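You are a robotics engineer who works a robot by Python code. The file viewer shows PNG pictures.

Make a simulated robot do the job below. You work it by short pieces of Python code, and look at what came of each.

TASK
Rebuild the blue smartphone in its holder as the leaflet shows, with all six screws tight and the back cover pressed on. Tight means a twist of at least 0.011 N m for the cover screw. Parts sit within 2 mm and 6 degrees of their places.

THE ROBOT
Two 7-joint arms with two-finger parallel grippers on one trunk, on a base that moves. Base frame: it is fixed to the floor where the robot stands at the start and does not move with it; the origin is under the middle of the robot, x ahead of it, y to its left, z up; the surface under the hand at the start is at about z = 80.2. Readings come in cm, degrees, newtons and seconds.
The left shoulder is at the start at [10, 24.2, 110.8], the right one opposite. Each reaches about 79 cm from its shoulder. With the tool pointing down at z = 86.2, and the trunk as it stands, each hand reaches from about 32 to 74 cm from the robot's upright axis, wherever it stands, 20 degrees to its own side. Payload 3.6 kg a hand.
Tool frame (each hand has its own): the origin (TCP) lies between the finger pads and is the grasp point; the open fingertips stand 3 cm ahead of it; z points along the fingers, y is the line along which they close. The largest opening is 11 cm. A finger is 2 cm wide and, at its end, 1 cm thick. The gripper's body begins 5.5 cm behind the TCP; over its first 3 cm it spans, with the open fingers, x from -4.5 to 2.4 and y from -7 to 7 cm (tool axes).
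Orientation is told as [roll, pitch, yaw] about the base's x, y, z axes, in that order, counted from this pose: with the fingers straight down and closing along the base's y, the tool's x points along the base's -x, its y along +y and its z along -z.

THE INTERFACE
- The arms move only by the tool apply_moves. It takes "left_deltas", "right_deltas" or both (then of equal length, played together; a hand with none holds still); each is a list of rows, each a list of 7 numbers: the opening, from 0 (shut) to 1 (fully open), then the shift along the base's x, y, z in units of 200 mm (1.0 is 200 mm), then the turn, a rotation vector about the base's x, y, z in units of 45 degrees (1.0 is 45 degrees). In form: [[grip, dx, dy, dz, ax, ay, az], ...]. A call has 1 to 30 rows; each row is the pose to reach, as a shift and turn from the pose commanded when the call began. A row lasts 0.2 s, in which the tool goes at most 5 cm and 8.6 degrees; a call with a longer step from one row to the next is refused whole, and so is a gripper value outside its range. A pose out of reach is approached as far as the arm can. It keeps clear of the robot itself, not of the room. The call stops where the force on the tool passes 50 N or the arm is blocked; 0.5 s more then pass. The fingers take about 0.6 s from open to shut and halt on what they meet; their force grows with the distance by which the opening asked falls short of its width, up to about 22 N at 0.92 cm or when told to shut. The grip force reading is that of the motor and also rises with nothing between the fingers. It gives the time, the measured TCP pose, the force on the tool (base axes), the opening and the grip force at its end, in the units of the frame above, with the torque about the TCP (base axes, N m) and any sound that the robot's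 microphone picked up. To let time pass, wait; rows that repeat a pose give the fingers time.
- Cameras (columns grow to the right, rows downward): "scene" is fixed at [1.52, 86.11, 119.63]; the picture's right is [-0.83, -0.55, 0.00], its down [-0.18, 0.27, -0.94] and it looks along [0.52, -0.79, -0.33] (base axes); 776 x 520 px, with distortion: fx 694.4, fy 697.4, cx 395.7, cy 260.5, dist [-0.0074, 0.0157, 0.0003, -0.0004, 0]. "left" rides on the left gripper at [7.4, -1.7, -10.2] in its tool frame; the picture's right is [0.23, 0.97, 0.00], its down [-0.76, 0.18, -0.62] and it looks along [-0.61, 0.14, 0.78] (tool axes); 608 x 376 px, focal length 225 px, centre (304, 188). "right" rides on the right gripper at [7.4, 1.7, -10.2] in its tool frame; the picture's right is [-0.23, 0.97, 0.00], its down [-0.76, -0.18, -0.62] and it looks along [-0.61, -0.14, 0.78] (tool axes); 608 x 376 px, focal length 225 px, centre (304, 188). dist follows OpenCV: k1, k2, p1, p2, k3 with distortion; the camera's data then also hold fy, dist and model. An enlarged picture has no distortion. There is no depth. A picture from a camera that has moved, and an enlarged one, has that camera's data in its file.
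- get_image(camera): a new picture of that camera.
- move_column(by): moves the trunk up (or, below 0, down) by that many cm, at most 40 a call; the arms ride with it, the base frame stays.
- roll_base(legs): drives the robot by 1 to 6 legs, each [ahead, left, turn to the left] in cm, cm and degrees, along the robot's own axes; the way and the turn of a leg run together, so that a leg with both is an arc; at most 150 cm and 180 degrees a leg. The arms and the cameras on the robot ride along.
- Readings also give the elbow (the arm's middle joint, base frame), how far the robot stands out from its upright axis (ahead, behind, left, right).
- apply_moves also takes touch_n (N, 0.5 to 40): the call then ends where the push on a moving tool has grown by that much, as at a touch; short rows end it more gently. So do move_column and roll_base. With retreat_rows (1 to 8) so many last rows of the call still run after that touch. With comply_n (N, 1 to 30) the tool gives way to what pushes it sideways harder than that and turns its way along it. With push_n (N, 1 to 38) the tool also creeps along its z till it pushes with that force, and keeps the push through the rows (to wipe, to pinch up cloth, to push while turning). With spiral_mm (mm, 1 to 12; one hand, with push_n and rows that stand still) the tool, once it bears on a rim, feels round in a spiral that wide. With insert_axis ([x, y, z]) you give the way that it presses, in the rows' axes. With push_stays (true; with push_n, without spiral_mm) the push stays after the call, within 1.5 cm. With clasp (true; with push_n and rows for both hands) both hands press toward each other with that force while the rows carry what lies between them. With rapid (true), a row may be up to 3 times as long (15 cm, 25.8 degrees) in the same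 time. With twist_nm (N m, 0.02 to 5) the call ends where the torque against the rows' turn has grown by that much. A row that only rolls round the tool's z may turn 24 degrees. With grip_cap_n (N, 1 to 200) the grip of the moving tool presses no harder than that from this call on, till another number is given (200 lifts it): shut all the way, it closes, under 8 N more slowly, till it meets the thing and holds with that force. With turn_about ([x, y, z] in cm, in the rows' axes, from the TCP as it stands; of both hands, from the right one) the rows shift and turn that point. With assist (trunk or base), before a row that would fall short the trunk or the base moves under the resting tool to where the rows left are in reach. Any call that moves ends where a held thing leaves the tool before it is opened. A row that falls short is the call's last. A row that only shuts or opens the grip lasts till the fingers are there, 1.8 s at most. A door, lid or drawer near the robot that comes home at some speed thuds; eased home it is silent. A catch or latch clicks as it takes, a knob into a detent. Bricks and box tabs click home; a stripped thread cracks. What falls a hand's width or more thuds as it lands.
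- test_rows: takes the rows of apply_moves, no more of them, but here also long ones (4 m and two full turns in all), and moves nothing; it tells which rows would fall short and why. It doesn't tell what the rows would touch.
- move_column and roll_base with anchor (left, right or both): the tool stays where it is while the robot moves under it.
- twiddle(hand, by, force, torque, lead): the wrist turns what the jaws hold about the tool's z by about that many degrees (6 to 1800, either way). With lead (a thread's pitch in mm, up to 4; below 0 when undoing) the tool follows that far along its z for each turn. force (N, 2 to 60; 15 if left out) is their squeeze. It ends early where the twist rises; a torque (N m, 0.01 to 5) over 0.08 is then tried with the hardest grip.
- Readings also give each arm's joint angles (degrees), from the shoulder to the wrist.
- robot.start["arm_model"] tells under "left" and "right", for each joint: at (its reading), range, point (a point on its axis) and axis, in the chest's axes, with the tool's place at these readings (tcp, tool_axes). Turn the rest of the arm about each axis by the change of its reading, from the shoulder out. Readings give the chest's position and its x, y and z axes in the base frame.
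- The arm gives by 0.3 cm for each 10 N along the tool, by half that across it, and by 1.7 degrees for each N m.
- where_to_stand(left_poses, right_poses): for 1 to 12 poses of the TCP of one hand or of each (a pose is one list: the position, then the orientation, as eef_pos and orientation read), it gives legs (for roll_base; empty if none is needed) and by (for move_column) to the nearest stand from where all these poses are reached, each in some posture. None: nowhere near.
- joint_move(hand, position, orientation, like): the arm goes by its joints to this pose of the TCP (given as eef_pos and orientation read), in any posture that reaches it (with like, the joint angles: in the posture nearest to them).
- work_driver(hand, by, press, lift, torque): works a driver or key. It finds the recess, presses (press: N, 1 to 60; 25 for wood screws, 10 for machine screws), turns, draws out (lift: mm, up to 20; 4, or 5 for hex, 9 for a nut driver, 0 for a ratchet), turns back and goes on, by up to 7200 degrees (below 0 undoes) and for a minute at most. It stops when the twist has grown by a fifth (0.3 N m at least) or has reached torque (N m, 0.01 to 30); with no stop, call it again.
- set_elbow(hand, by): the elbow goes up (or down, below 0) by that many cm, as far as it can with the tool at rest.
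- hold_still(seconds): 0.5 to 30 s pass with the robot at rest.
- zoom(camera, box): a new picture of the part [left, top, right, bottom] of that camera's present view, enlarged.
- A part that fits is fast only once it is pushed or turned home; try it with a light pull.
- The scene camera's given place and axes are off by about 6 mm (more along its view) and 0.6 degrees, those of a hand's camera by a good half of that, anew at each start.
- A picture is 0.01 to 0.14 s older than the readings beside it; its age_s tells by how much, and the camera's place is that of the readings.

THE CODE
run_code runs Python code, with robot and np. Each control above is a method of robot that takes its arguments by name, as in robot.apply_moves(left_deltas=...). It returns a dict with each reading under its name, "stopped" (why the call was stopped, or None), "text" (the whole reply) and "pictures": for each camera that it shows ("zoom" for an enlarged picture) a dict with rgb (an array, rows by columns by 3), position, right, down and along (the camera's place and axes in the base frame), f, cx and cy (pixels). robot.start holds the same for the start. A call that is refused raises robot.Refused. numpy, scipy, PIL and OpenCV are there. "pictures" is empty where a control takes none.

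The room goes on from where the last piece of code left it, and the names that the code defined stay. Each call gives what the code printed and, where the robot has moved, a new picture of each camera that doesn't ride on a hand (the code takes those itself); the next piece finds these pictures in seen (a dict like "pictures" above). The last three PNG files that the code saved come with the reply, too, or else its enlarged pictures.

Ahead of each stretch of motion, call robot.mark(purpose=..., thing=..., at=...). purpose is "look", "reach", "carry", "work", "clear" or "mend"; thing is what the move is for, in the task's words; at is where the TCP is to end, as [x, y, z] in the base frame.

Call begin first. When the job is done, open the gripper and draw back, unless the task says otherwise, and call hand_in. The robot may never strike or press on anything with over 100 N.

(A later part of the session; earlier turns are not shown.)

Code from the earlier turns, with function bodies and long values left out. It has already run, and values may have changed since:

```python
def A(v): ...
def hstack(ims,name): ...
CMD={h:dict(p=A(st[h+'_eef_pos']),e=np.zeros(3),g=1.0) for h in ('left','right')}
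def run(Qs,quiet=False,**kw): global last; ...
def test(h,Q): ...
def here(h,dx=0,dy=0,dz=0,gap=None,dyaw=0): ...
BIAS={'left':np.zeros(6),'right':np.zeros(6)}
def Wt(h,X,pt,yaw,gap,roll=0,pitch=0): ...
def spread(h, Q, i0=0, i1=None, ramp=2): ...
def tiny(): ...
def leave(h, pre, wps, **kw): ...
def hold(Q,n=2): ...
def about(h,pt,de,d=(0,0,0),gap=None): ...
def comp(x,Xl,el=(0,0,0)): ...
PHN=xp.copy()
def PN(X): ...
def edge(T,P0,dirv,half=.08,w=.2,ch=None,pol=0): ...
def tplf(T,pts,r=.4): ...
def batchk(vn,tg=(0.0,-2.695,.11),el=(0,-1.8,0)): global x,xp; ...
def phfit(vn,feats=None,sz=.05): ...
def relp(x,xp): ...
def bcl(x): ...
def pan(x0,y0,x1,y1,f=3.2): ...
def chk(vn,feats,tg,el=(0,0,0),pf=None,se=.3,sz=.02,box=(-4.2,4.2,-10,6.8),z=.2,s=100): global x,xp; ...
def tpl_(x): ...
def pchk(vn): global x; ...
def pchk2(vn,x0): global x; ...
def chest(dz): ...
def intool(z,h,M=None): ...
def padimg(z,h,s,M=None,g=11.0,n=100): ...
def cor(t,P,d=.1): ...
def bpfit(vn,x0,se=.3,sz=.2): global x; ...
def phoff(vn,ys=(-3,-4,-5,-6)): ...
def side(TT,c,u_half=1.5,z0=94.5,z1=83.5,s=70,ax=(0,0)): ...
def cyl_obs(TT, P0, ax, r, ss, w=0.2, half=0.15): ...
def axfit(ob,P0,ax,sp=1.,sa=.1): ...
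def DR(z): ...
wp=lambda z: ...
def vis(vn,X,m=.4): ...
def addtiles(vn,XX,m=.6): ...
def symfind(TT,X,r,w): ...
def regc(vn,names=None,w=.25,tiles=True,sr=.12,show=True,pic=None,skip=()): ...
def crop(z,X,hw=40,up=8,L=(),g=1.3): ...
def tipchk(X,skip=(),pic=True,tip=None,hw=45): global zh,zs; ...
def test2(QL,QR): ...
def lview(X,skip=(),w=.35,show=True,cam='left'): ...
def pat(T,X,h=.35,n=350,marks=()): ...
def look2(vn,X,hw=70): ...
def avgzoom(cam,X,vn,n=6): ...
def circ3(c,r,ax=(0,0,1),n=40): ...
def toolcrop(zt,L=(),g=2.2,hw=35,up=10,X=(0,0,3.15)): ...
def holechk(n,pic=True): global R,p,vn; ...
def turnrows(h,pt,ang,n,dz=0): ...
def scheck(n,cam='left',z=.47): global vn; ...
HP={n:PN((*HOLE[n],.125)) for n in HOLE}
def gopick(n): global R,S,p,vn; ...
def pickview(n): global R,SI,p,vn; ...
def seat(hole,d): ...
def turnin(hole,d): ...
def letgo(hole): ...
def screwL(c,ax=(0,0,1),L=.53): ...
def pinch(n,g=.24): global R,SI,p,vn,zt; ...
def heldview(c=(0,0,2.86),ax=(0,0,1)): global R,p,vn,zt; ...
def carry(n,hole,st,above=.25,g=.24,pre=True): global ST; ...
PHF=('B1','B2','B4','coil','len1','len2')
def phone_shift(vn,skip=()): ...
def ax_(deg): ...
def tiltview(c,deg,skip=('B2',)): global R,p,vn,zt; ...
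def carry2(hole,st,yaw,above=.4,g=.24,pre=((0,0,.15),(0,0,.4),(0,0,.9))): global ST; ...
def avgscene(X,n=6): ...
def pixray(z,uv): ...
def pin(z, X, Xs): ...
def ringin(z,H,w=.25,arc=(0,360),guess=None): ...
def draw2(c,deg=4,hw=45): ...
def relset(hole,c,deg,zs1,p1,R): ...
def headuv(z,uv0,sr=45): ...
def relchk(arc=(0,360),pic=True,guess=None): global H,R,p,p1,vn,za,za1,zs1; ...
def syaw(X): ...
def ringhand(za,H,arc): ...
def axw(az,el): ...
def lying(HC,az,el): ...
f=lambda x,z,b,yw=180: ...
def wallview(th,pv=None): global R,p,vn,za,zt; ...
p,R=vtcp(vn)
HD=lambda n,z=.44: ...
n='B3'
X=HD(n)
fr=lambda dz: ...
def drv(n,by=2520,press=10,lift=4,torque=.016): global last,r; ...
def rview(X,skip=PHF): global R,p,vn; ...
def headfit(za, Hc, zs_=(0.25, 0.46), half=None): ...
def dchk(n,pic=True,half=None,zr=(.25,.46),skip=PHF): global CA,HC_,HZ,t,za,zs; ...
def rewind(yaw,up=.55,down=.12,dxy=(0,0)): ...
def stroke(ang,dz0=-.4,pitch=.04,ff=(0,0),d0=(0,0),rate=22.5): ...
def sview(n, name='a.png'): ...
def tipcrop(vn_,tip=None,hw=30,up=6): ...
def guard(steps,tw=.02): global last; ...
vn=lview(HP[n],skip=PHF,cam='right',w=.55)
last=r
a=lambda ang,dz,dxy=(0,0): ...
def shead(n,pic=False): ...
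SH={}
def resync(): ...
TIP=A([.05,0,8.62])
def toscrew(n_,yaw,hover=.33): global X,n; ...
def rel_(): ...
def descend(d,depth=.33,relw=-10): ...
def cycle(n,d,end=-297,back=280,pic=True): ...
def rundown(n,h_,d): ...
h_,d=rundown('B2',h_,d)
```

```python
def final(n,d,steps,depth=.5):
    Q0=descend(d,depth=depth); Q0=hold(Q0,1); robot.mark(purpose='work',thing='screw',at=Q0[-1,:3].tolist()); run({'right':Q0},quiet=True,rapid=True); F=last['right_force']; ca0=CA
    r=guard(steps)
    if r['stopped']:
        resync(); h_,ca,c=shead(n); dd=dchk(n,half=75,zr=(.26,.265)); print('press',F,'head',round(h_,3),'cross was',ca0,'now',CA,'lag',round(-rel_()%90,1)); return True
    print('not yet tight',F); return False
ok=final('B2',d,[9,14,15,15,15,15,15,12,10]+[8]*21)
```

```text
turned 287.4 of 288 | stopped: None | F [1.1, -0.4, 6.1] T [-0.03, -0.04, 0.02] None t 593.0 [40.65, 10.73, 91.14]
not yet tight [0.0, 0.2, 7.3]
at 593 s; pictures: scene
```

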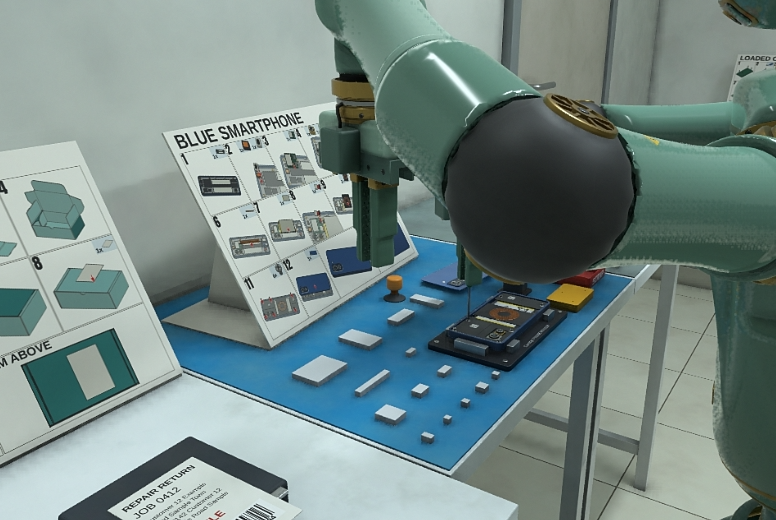

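```python
h_,ca,c=shead('B2'); dd=dchk('B2',half=75,zr=(.26,.265)); print('head',h_,'lag',-rel_()%90)
```

```text
R48 nothing found
ring off [0.192 0.322] 0.0021 head top 0.26 cross 75.0 q 5.2 | tool-cross -21.7 TO GO [-0.034 -0.03   0.206] tip-cmd [0.05  0.258 0.222]
head 0.25504970481114414 lag 21.657522173712408
at 593 s; pictures: a.png
```

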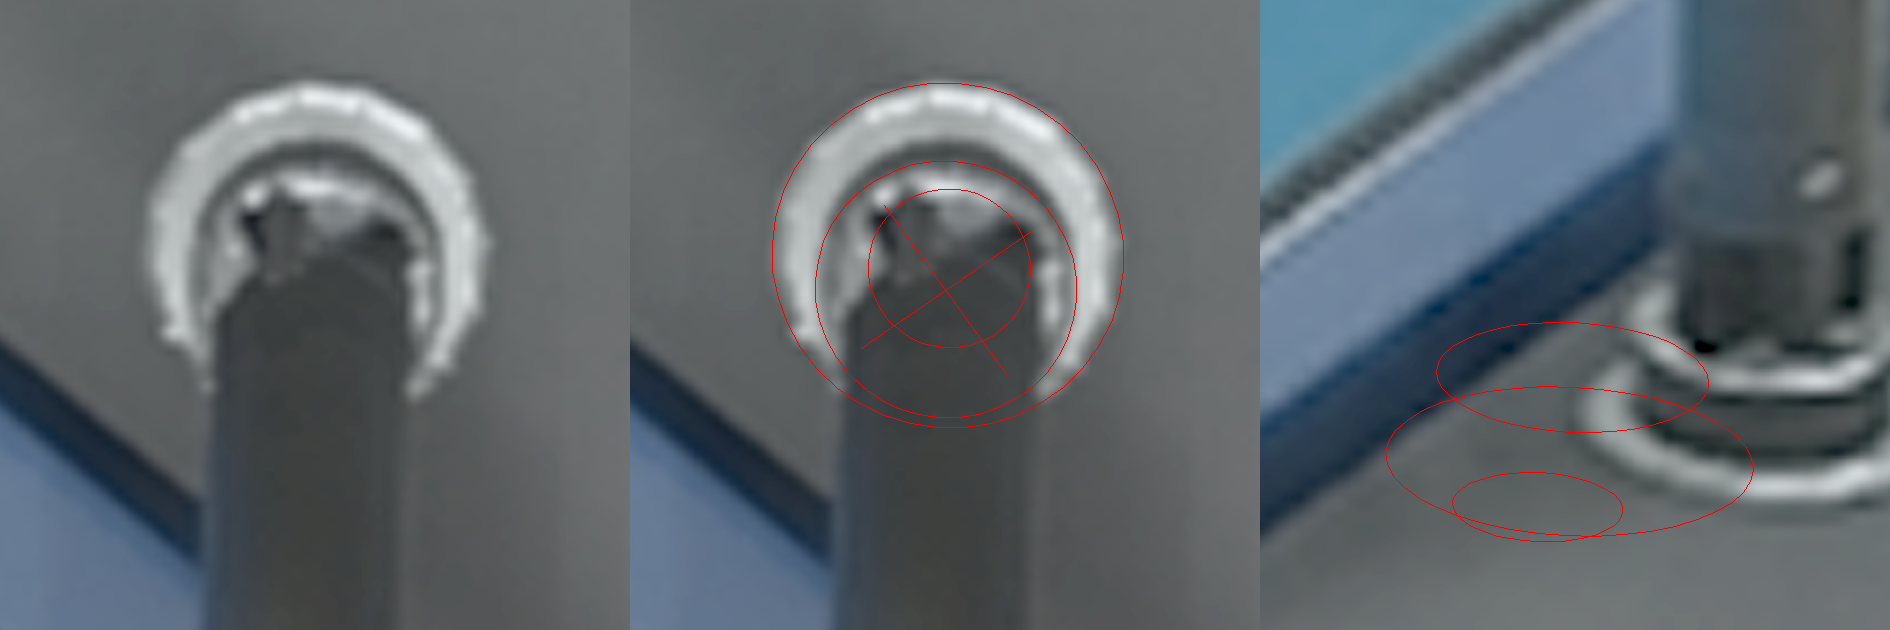

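```python
def rebite(n,back=190):
    Q=rewind(CMD['right']['e'][2]+back,up=.8,down=0); t_=test('right',Q); assert 'every row' in t_,t_
    run({'right':Q},rapid=True,quiet=True); h_,ca,c=shead(n); print('head',round(h_,3)); return h_,dchk(n,half=100,zr=(h_,h_+.005))
h_,d=rebite('B2')
assert np.linalg.norm(d[:2])<.22 and abs(rel_()+10)<22 and -.6<d[2]<-.03
ok=final('B2',d,[5.5]*30)
```

```text
head 0.267
R49 {'HS1': 0.01, 'HS2': 0.08, 'HS3': 0.07, 'HS4': 0.09, 'H1': 0.08} tcp [40.607 10.674 91.605] [  -0.22   -0.22 -117.25] minus cmd [-0.127 -0.068 -0.053]
ring off [0.031 0.005] 0.0046 head top 0.267 cross 78.0 q 10.0 | tool-cross -15.3 TO GO [ 0.019 -0.019 -0.312] tip-cmd [-0.165 -0.069 -0.053]
turned 4.1 of 165.0 | stopped: stopped in row 3 (right hand): the torque grew by the amount asked; the commanded pose is now the measured one | F [-0.7, -0.6, 0.6] T [-0.01, 0.0, 0.01] None t 597.7 [40.79, 10.78, 91.13]
R50 {'HS1': 0.01, 'HS2': 0.04, 'HS3': 0.03} tcp [40.631 10.661 91.148] [-1.0000e-02  4.0000e-02 -1.1627e+02] minus cmd [-0.159 -0.119  0.018]
ring off [0.029 0.011] 0.005 head top 0.26 cross 61.5 q 5.0 | tool-cross 2.2 TO GO [-0.052 -0.021  0.138] tip-cmd [-0.13  -0.126  0.018]
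press [1.3, 0.1, 6.5] head 0.262 cross was 78.0 now 61.5 lag 87.8
at 598 s; pictures: scene, a.png
```

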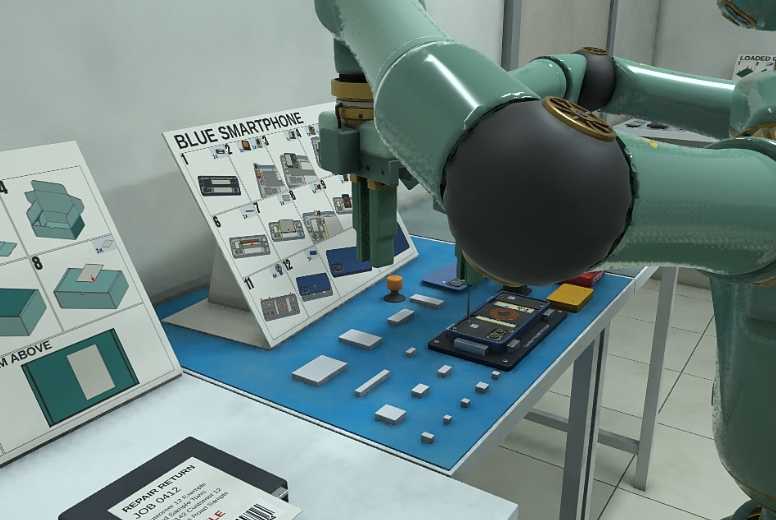

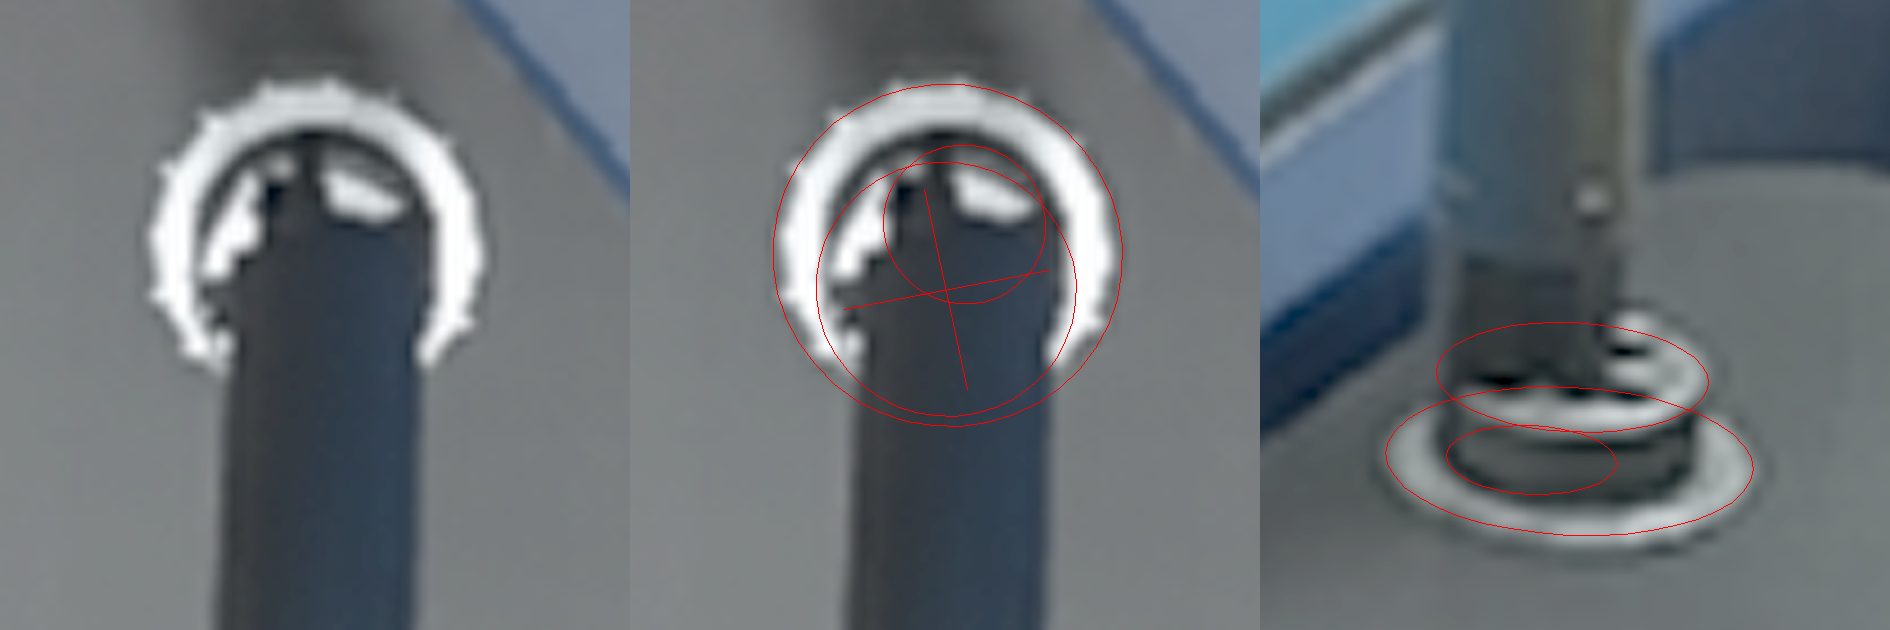

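```python
def again(n,dd,steps,dz=-.33):
    run({'right':A([here('right',dd[0]*.7,dd[1]*.7,dz*.6)]+[here('right',dd[0]*.7,dd[1]*.7,dz)]*3)},quiet=True); F=last['right_mean force']; ca0=CA
    r=guard(steps)
    if r['stopped']: resync()
    h_,ca,c=shead(n); dd=dchk(n,half=75,zr=(.26,.265)); print('press',F,'head',round(h_,3),'cross was',ca0,'now',CA,'lag',round(-rel_()%90,1)); return dd
dd=again('B2',(-.04,-.02),[1.5,3,4]+[5]*27)
```

```text
turned 1.0 of 143.5 | stopped: stopped in row 2 (right hand): the torque grew by the amount asked; the commanded pose is now the measured one | F [0.0, -0.8, 2.3] T [-0.05, 0.03, 0.04] None t 599.5 [40.73, 10.66, 91.13]
R51 {'HS1': 0.01, 'HS2': 0.04, 'HS3': 0.08} tcp [40.679 10.668 91.15 ] [  -0.23   -0.18 -117.64] minus cmd [-0.051  0.008  0.02 ]
ring off [0.035 0.003] 0.003 head top 0.26 cross 60.0 q 4.1 | tool-cross 2.4 TO GO [-0.05  -0.022  0.136] tip-cmd [-0.074  0.007  0.02 ]
press [0.81, 0.12, 7.08] head 0.261 cross was 61.5 now 60.0 lag 87.6
at 599 s; pictures: scene, a.png
```

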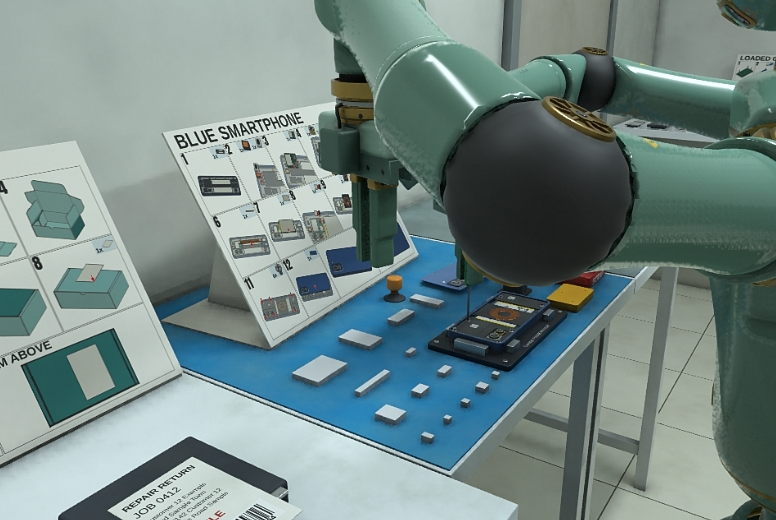

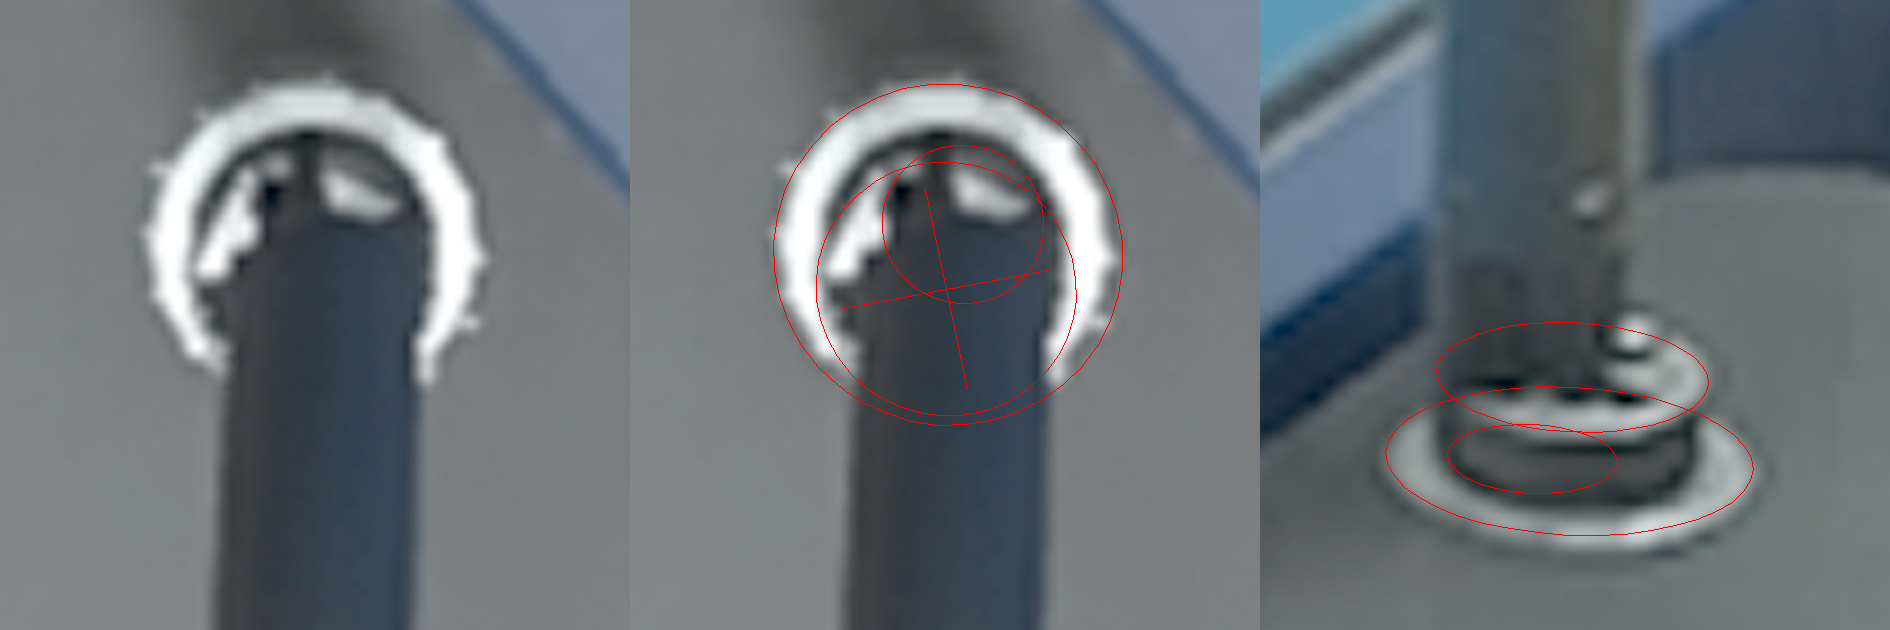

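```python
def twist(k=12):
    global last
    T=[];F=[]
    for i in range(k): last=robot.hold_still(seconds=.5); T.append(last['right_ft_torque']); F.append(last['right_mean force'])
    T=A(T); print('twist',T[:,2],'mean',np.round(T.mean(0),4),'sd',np.round(T.std(0),3),'F',np.round(np.mean(F,0),2),'t',last['time_s']); return T[:,2].mean()
twist(14); tiny()
```

```text
twist [ 0.02  0.04  0.    0.01 -0.02  0.02 -0.01 -0.01  0.02 -0.01  0.    0.03
 -0.01 -0.02] mean [-0.0321  0.0364  0.0043] sd [0.021 0.013 0.018] F [-0.51 -0.56  1.77] t 606.6
at 607 s; pictures: scene, n.png
```

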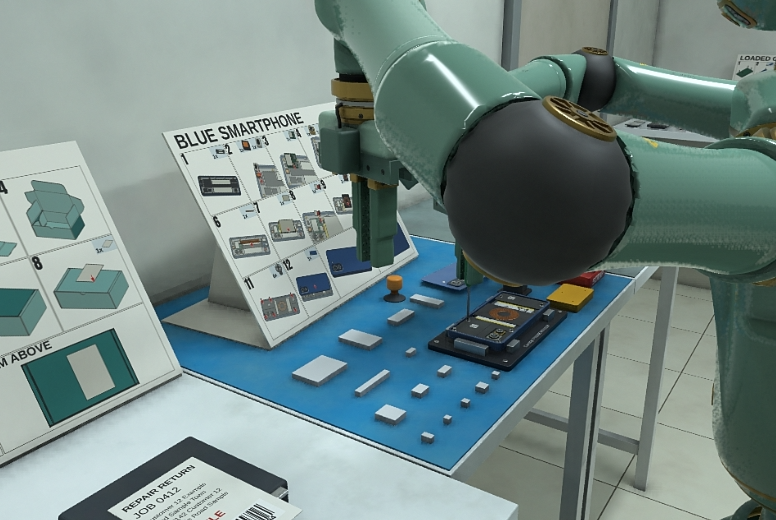

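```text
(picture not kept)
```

```python
run({'right':A([here('right',-.04,-.02,-.18)]+[here('right',-.04,-.02,-.3)]*2)},quiet=True)
def creep(a,k=10):
    Q=A([about('right',TIP,(0,0,-a*f)) for f in np.linspace(0,1,int(a/4)+2)[1:]]); r=run({'right':Q},quiet=True); print('yaw',r['right_orientation'][2],r.get('heard')); m=twist(k)
    vn_=lview(HP[n],skip=PHF,cam='right',w=.55,show=False); hstack(sview(n)[:1]+[tipcrop(vn_,hw=35,up=9)],'a.png'); return m
creep(10)
```

```text
yaw -127.1 None
twist [ 0.02  0.01  0.05  0.    0.   -0.04  0.03 -0.01 -0.03 -0.02] mean [0.014 0.034 0.001] sd [0.026 0.03  0.026] F [-0.3   0.03  7.39] t 613.4
at 613 s; pictures: scene, a.png
```

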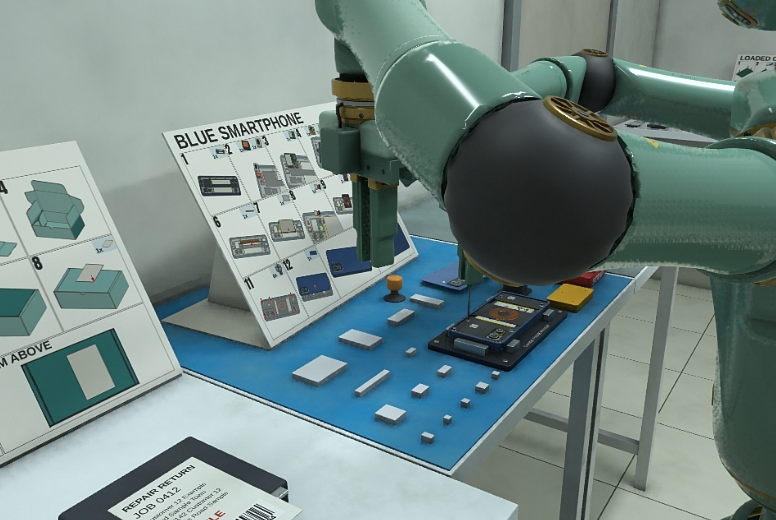

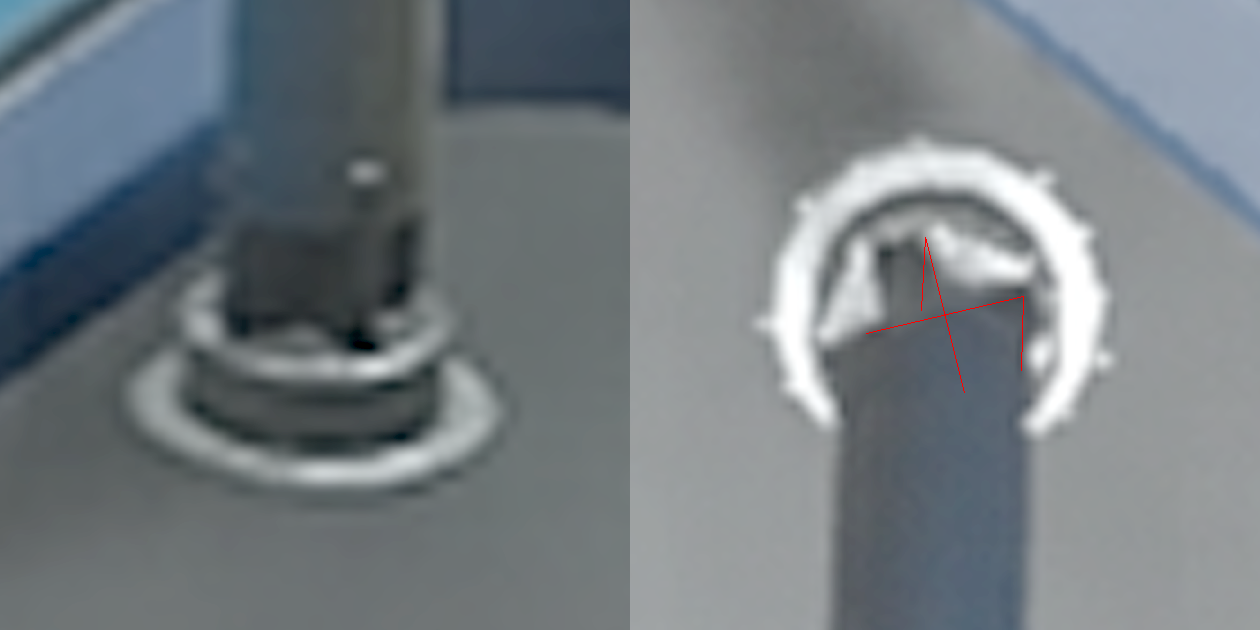

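```python
def creep(a,k=0):
    Q=A([about('right',TIP,(0,0,-a*f)) for f in np.linspace(0,1,int(a/7)+2)[1:]]); r=run({'right':Q},quiet=True); print('yaw',r['right_orientation'][2],r['right_force'],r['right_ft_torque'],r.get('heard'))
    if k: twist(k)
    vn_=lview(HP[n],skip=PHF,cam='right',w=.55,show=False); hstack(sview(n)[:1]+[tipcrop(vn_,hw=35,up=9)],'a.png')
creep(25)
```

```text
yaw -152.6 [-0.9, -0.3, 6.9] [0.02, 0.05, -0.03] None
at 615 s; pictures: scene, a.png
```

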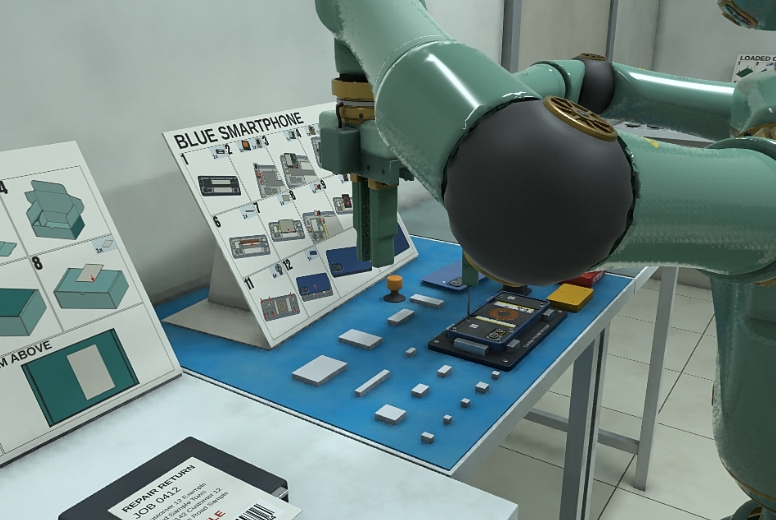

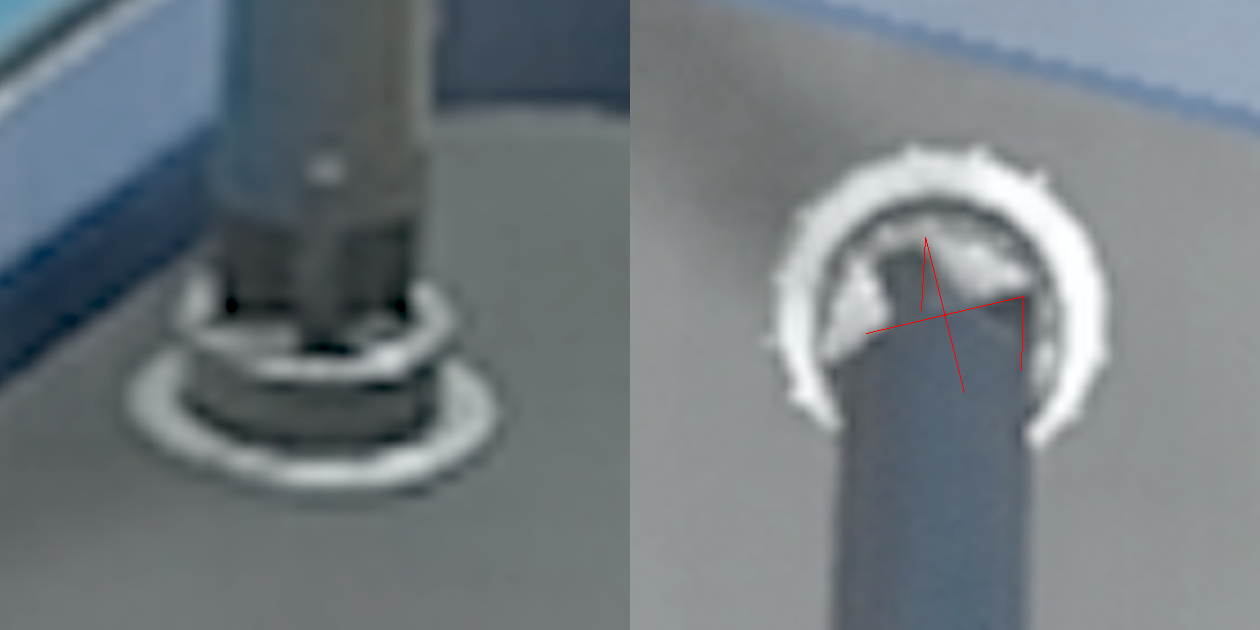

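```python
creep(25)
```

```text
yaw -177.0 [1.0, 1.8, 6.5] [0.06, 0.0, 0.0] None
at 616 s; pictures: scene, a.png
```

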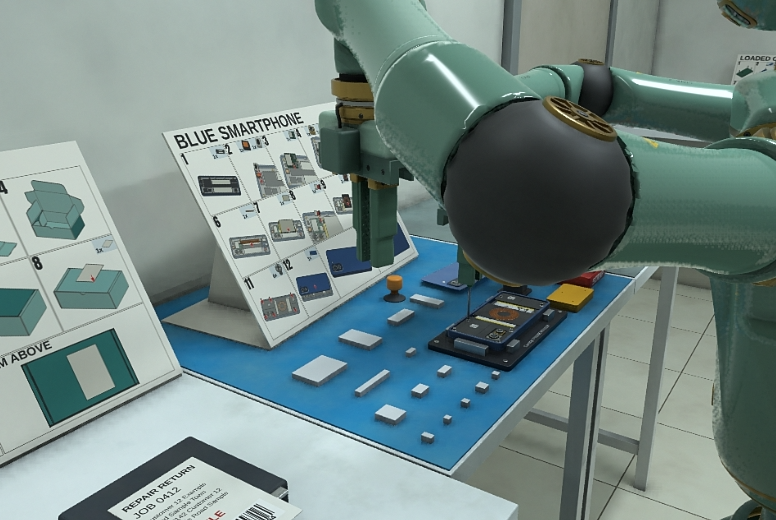

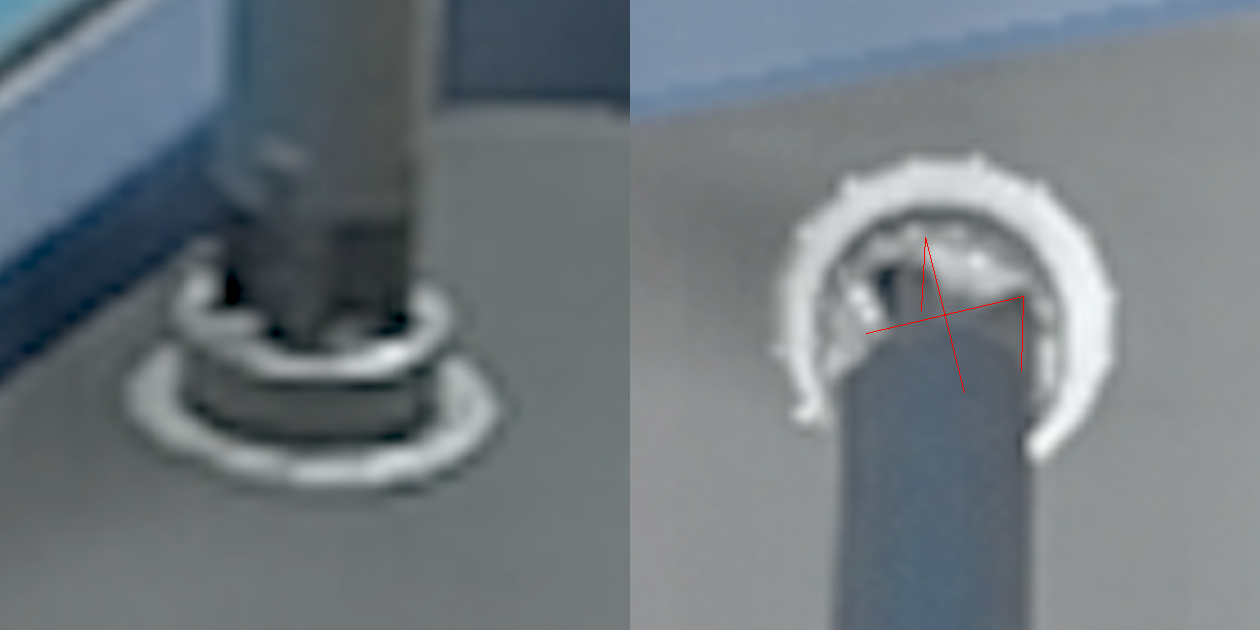

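```python
creep(18)
```

```text
yaw 164.7 [-0.2, 0.7, 6.6] [0.06, -0.02, 0.03] None
at 617 s; pictures: scene, a.png
```

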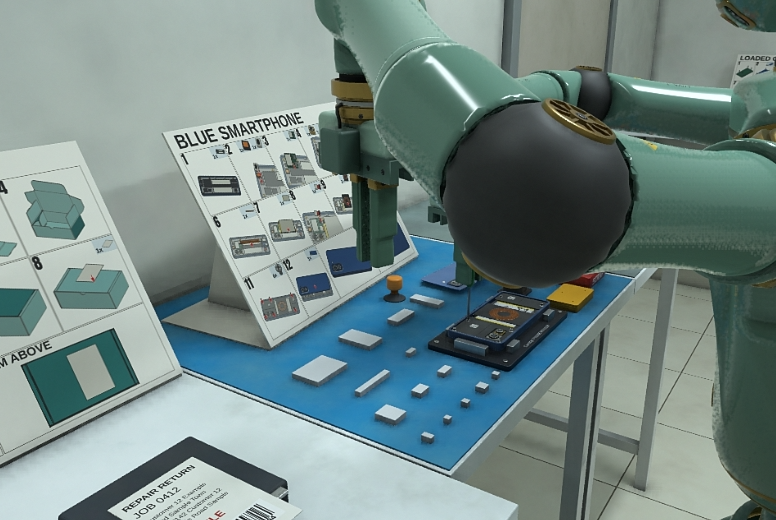

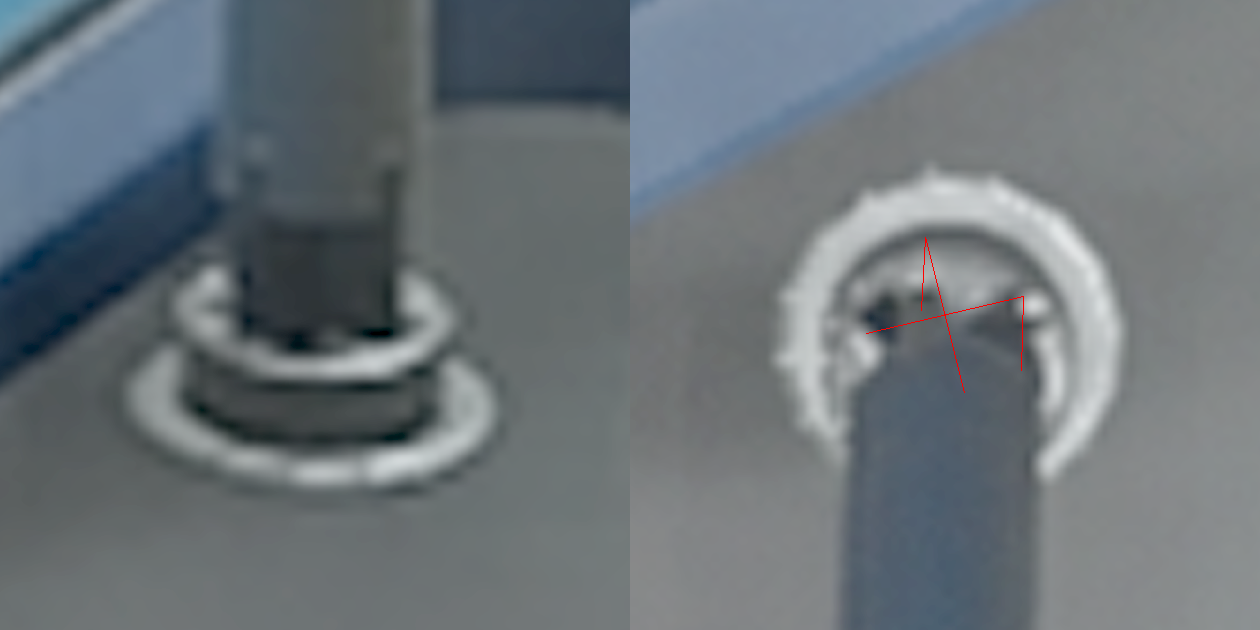

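```python
twist(20); tiny()
```

```text
twist [-0.01 -0.02  0.02  0.01  0.05  0.01 -0.02  0.04  0.01  0.02  0.01  0.01
 -0.01  0.01  0.   -0.02 -0.01  0.01  0.    0.  ] mean [ 0.0265 -0.037   0.0055] sd [0.024 0.019 0.018] F [0.35 0.31 5.99] t 627.0
at 627 s; pictures: scene, n.png
```

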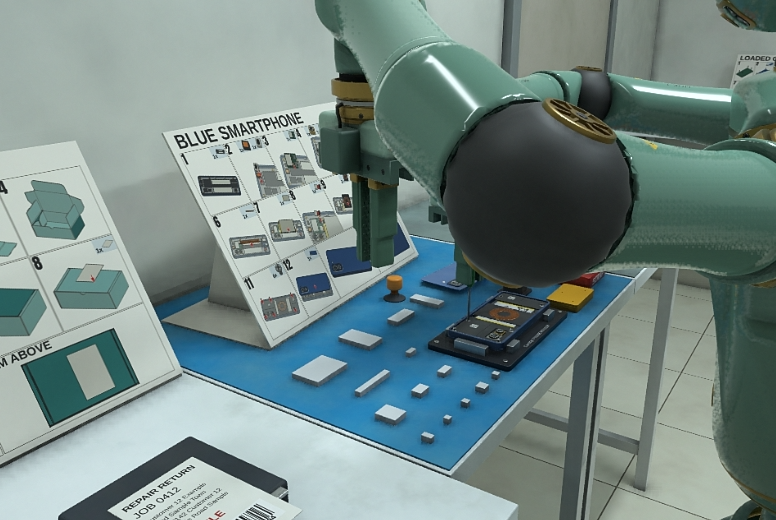

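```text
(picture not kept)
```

```python
creep(20,20)
```

```text
yaw 144.7 [-0.2, -0.9, 6.6] [-0.04, 0.05, 0.02] None
twist [ 0.    0.01 -0.02 -0.02 -0.01  0.02  0.    0.03 -0.01  0.   -0.01  0.02
  0.02  0.04 -0.02  0.03  0.04  0.06  0.01  0.01] mean [-0.0155  0.0205  0.01  ] sd [0.016 0.02  0.022] F [-0.33 -0.36  6.07] t 638.2
at 638 s; pictures: scene, a.png
```

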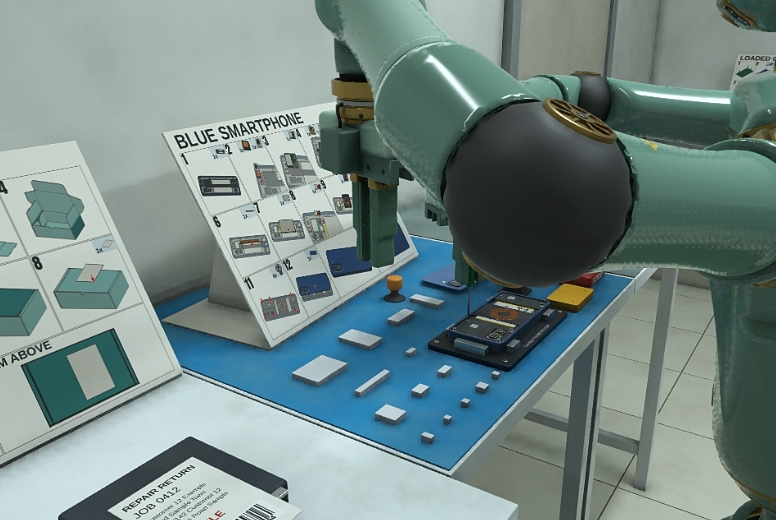

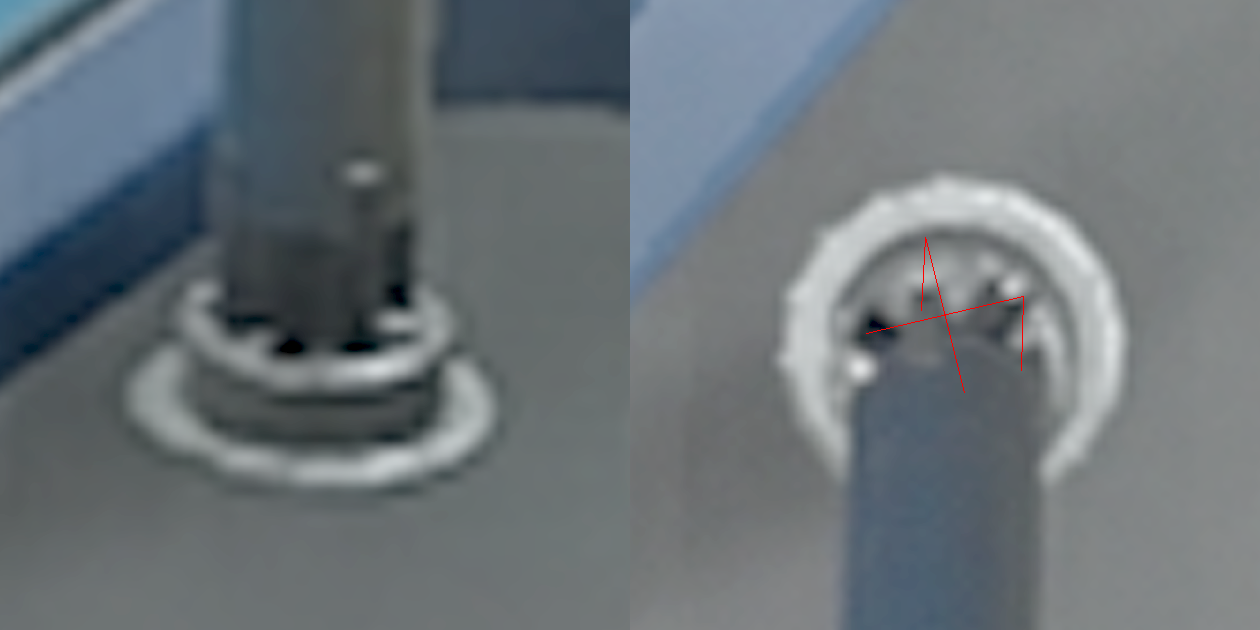

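```python
creep(30,24)
```

```text
yaw 114.6 [-0.6, -0.1, 6.1] [-0.06, 0.09, 0.02] None
twist [ 0.   -0.03 -0.01 -0.03  0.    0.03  0.   -0.05 -0.01  0.01 -0.03 -0.02
  0.01  0.03 -0.05  0.01  0.   -0.02  0.01  0.02  0.01  0.01  0.   -0.02] mean [-0.0238  0.0583 -0.0054] sd [0.024 0.024 0.022] F [-0.63 -0.3   6.48] t 651.8
R57 nothing found
at 652 s; pictures: scene, a.png
```

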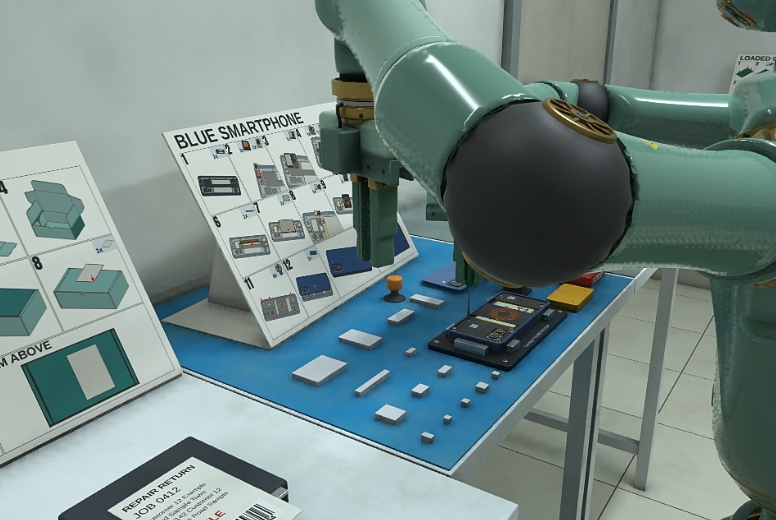

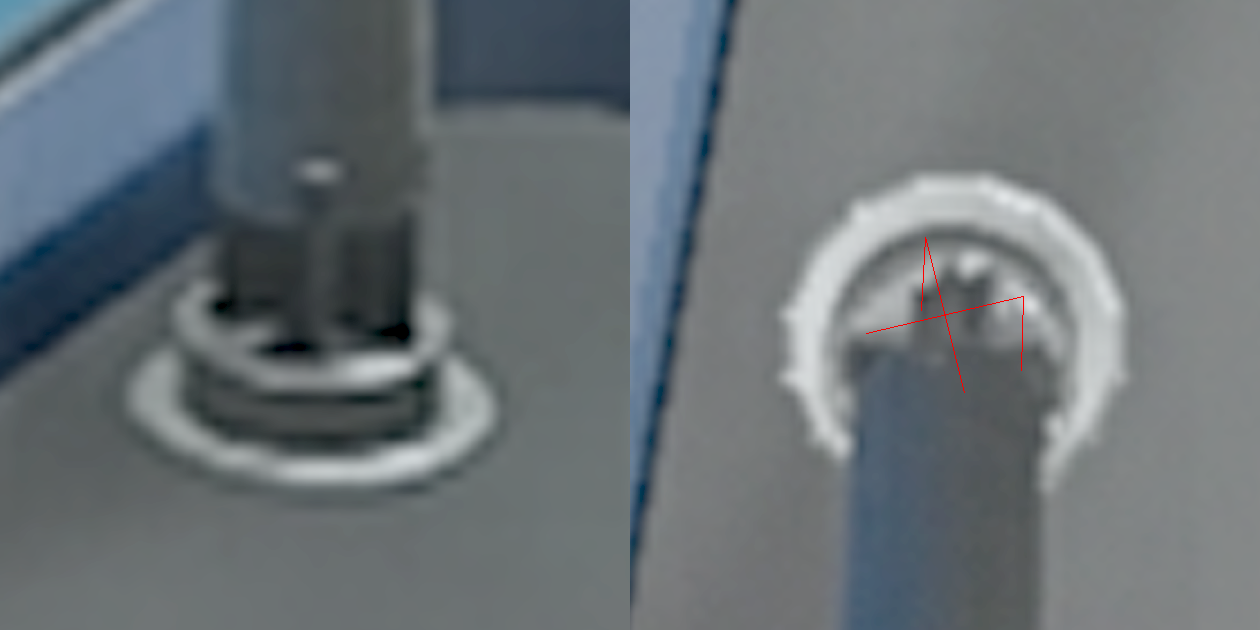

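```python
run({'right':A([here('right',0,0,-.15),here('right',0,0,-.28)])},quiet=True)
creep(55,36)
```

```text
yaw 59.8 [-0.4, 0.0, 12.7] [-0.05, -0.02, 0.02] None
twist [ 0.05 -0.01  0.    0.04  0.01  0.   -0.01  0.01  0.01  0.03 -0.02 -0.01
 -0.01 -0.02 -0.04  0.04 -0.03 -0.04  0.04  0.03  0.    0.02  0.02  0.02
 -0.01  0.    0.01  0.04  0.01 -0.01  0.   -0.02 -0.02  0.02 -0.03  0.  ] mean [ 0.0136 -0.0211  0.0033] sd [0.02  0.021 0.023] F [ 0.15  0.   12.73] t 672.8
R58 nothing found
at 673 s; pictures: scene, a.png
```

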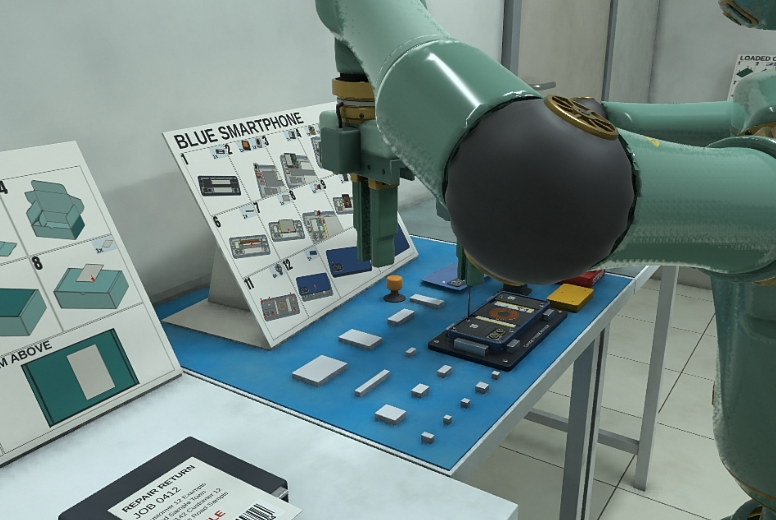

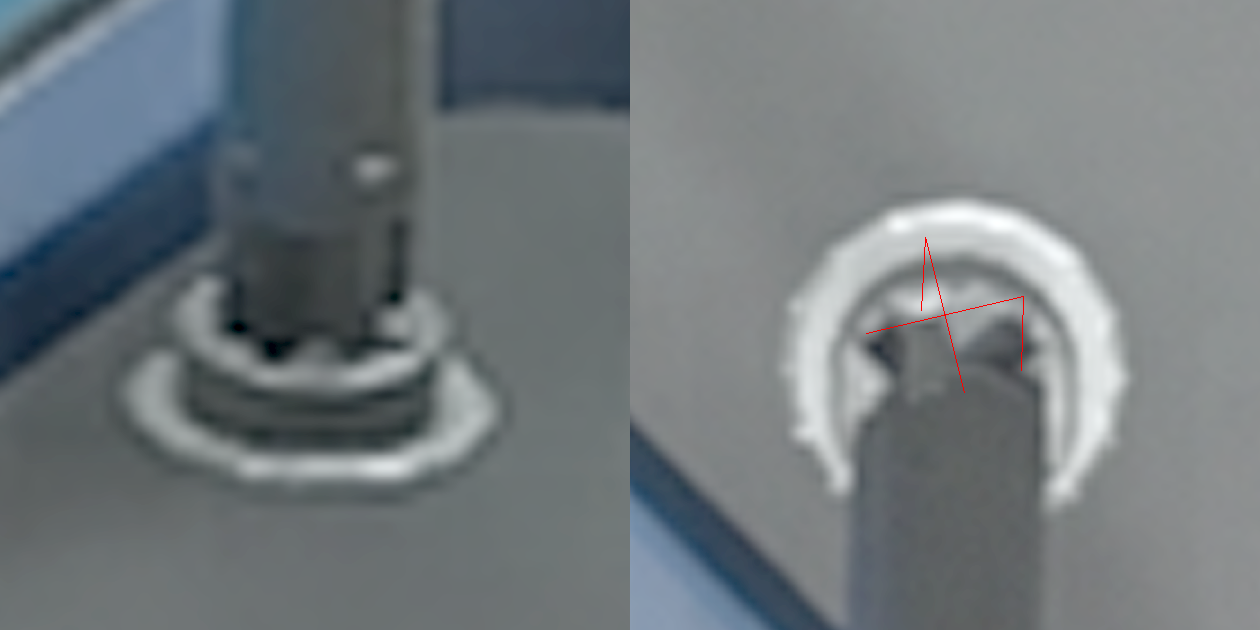

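```python
Q=rewind(CMD['right']['e'][2]+305,up=1.05,down=0); t_=test('right',Q); assert 'every row' in t_,t_
run({'right':Q},rapid=True,quiet=True); h_,ca,c=shead(n); print('head',round(h_,3),ca); d=dchk(n,half=100,zr=(h_,h_+.005))
hstack([tipcrop(vn,hw=35,up=9)],'b.png')
```

```text
head 0.256 12.0
R59 {'HS1': 0.04, 'HS3': 0.06, 'HS4': 0.19, 'H1': 0.03, 'H4': 0.03, 'H2': 0.03, 'H3': 0.06} tcp [40.716 10.774 91.539] [-0.15  0.15  4.56] minus cmd [-0.011  0.079 -0.061]
ring off [0.034 0.043] 0.0023 head top 0.256 cross 1.5 q 8.2 | tool-cross 3.1 TO GO [-0.038 -0.023 -0.257] tip-cmd [-0.047  0.068 -0.061]
at 677 s; pictures: scene, a.png, b.png
```

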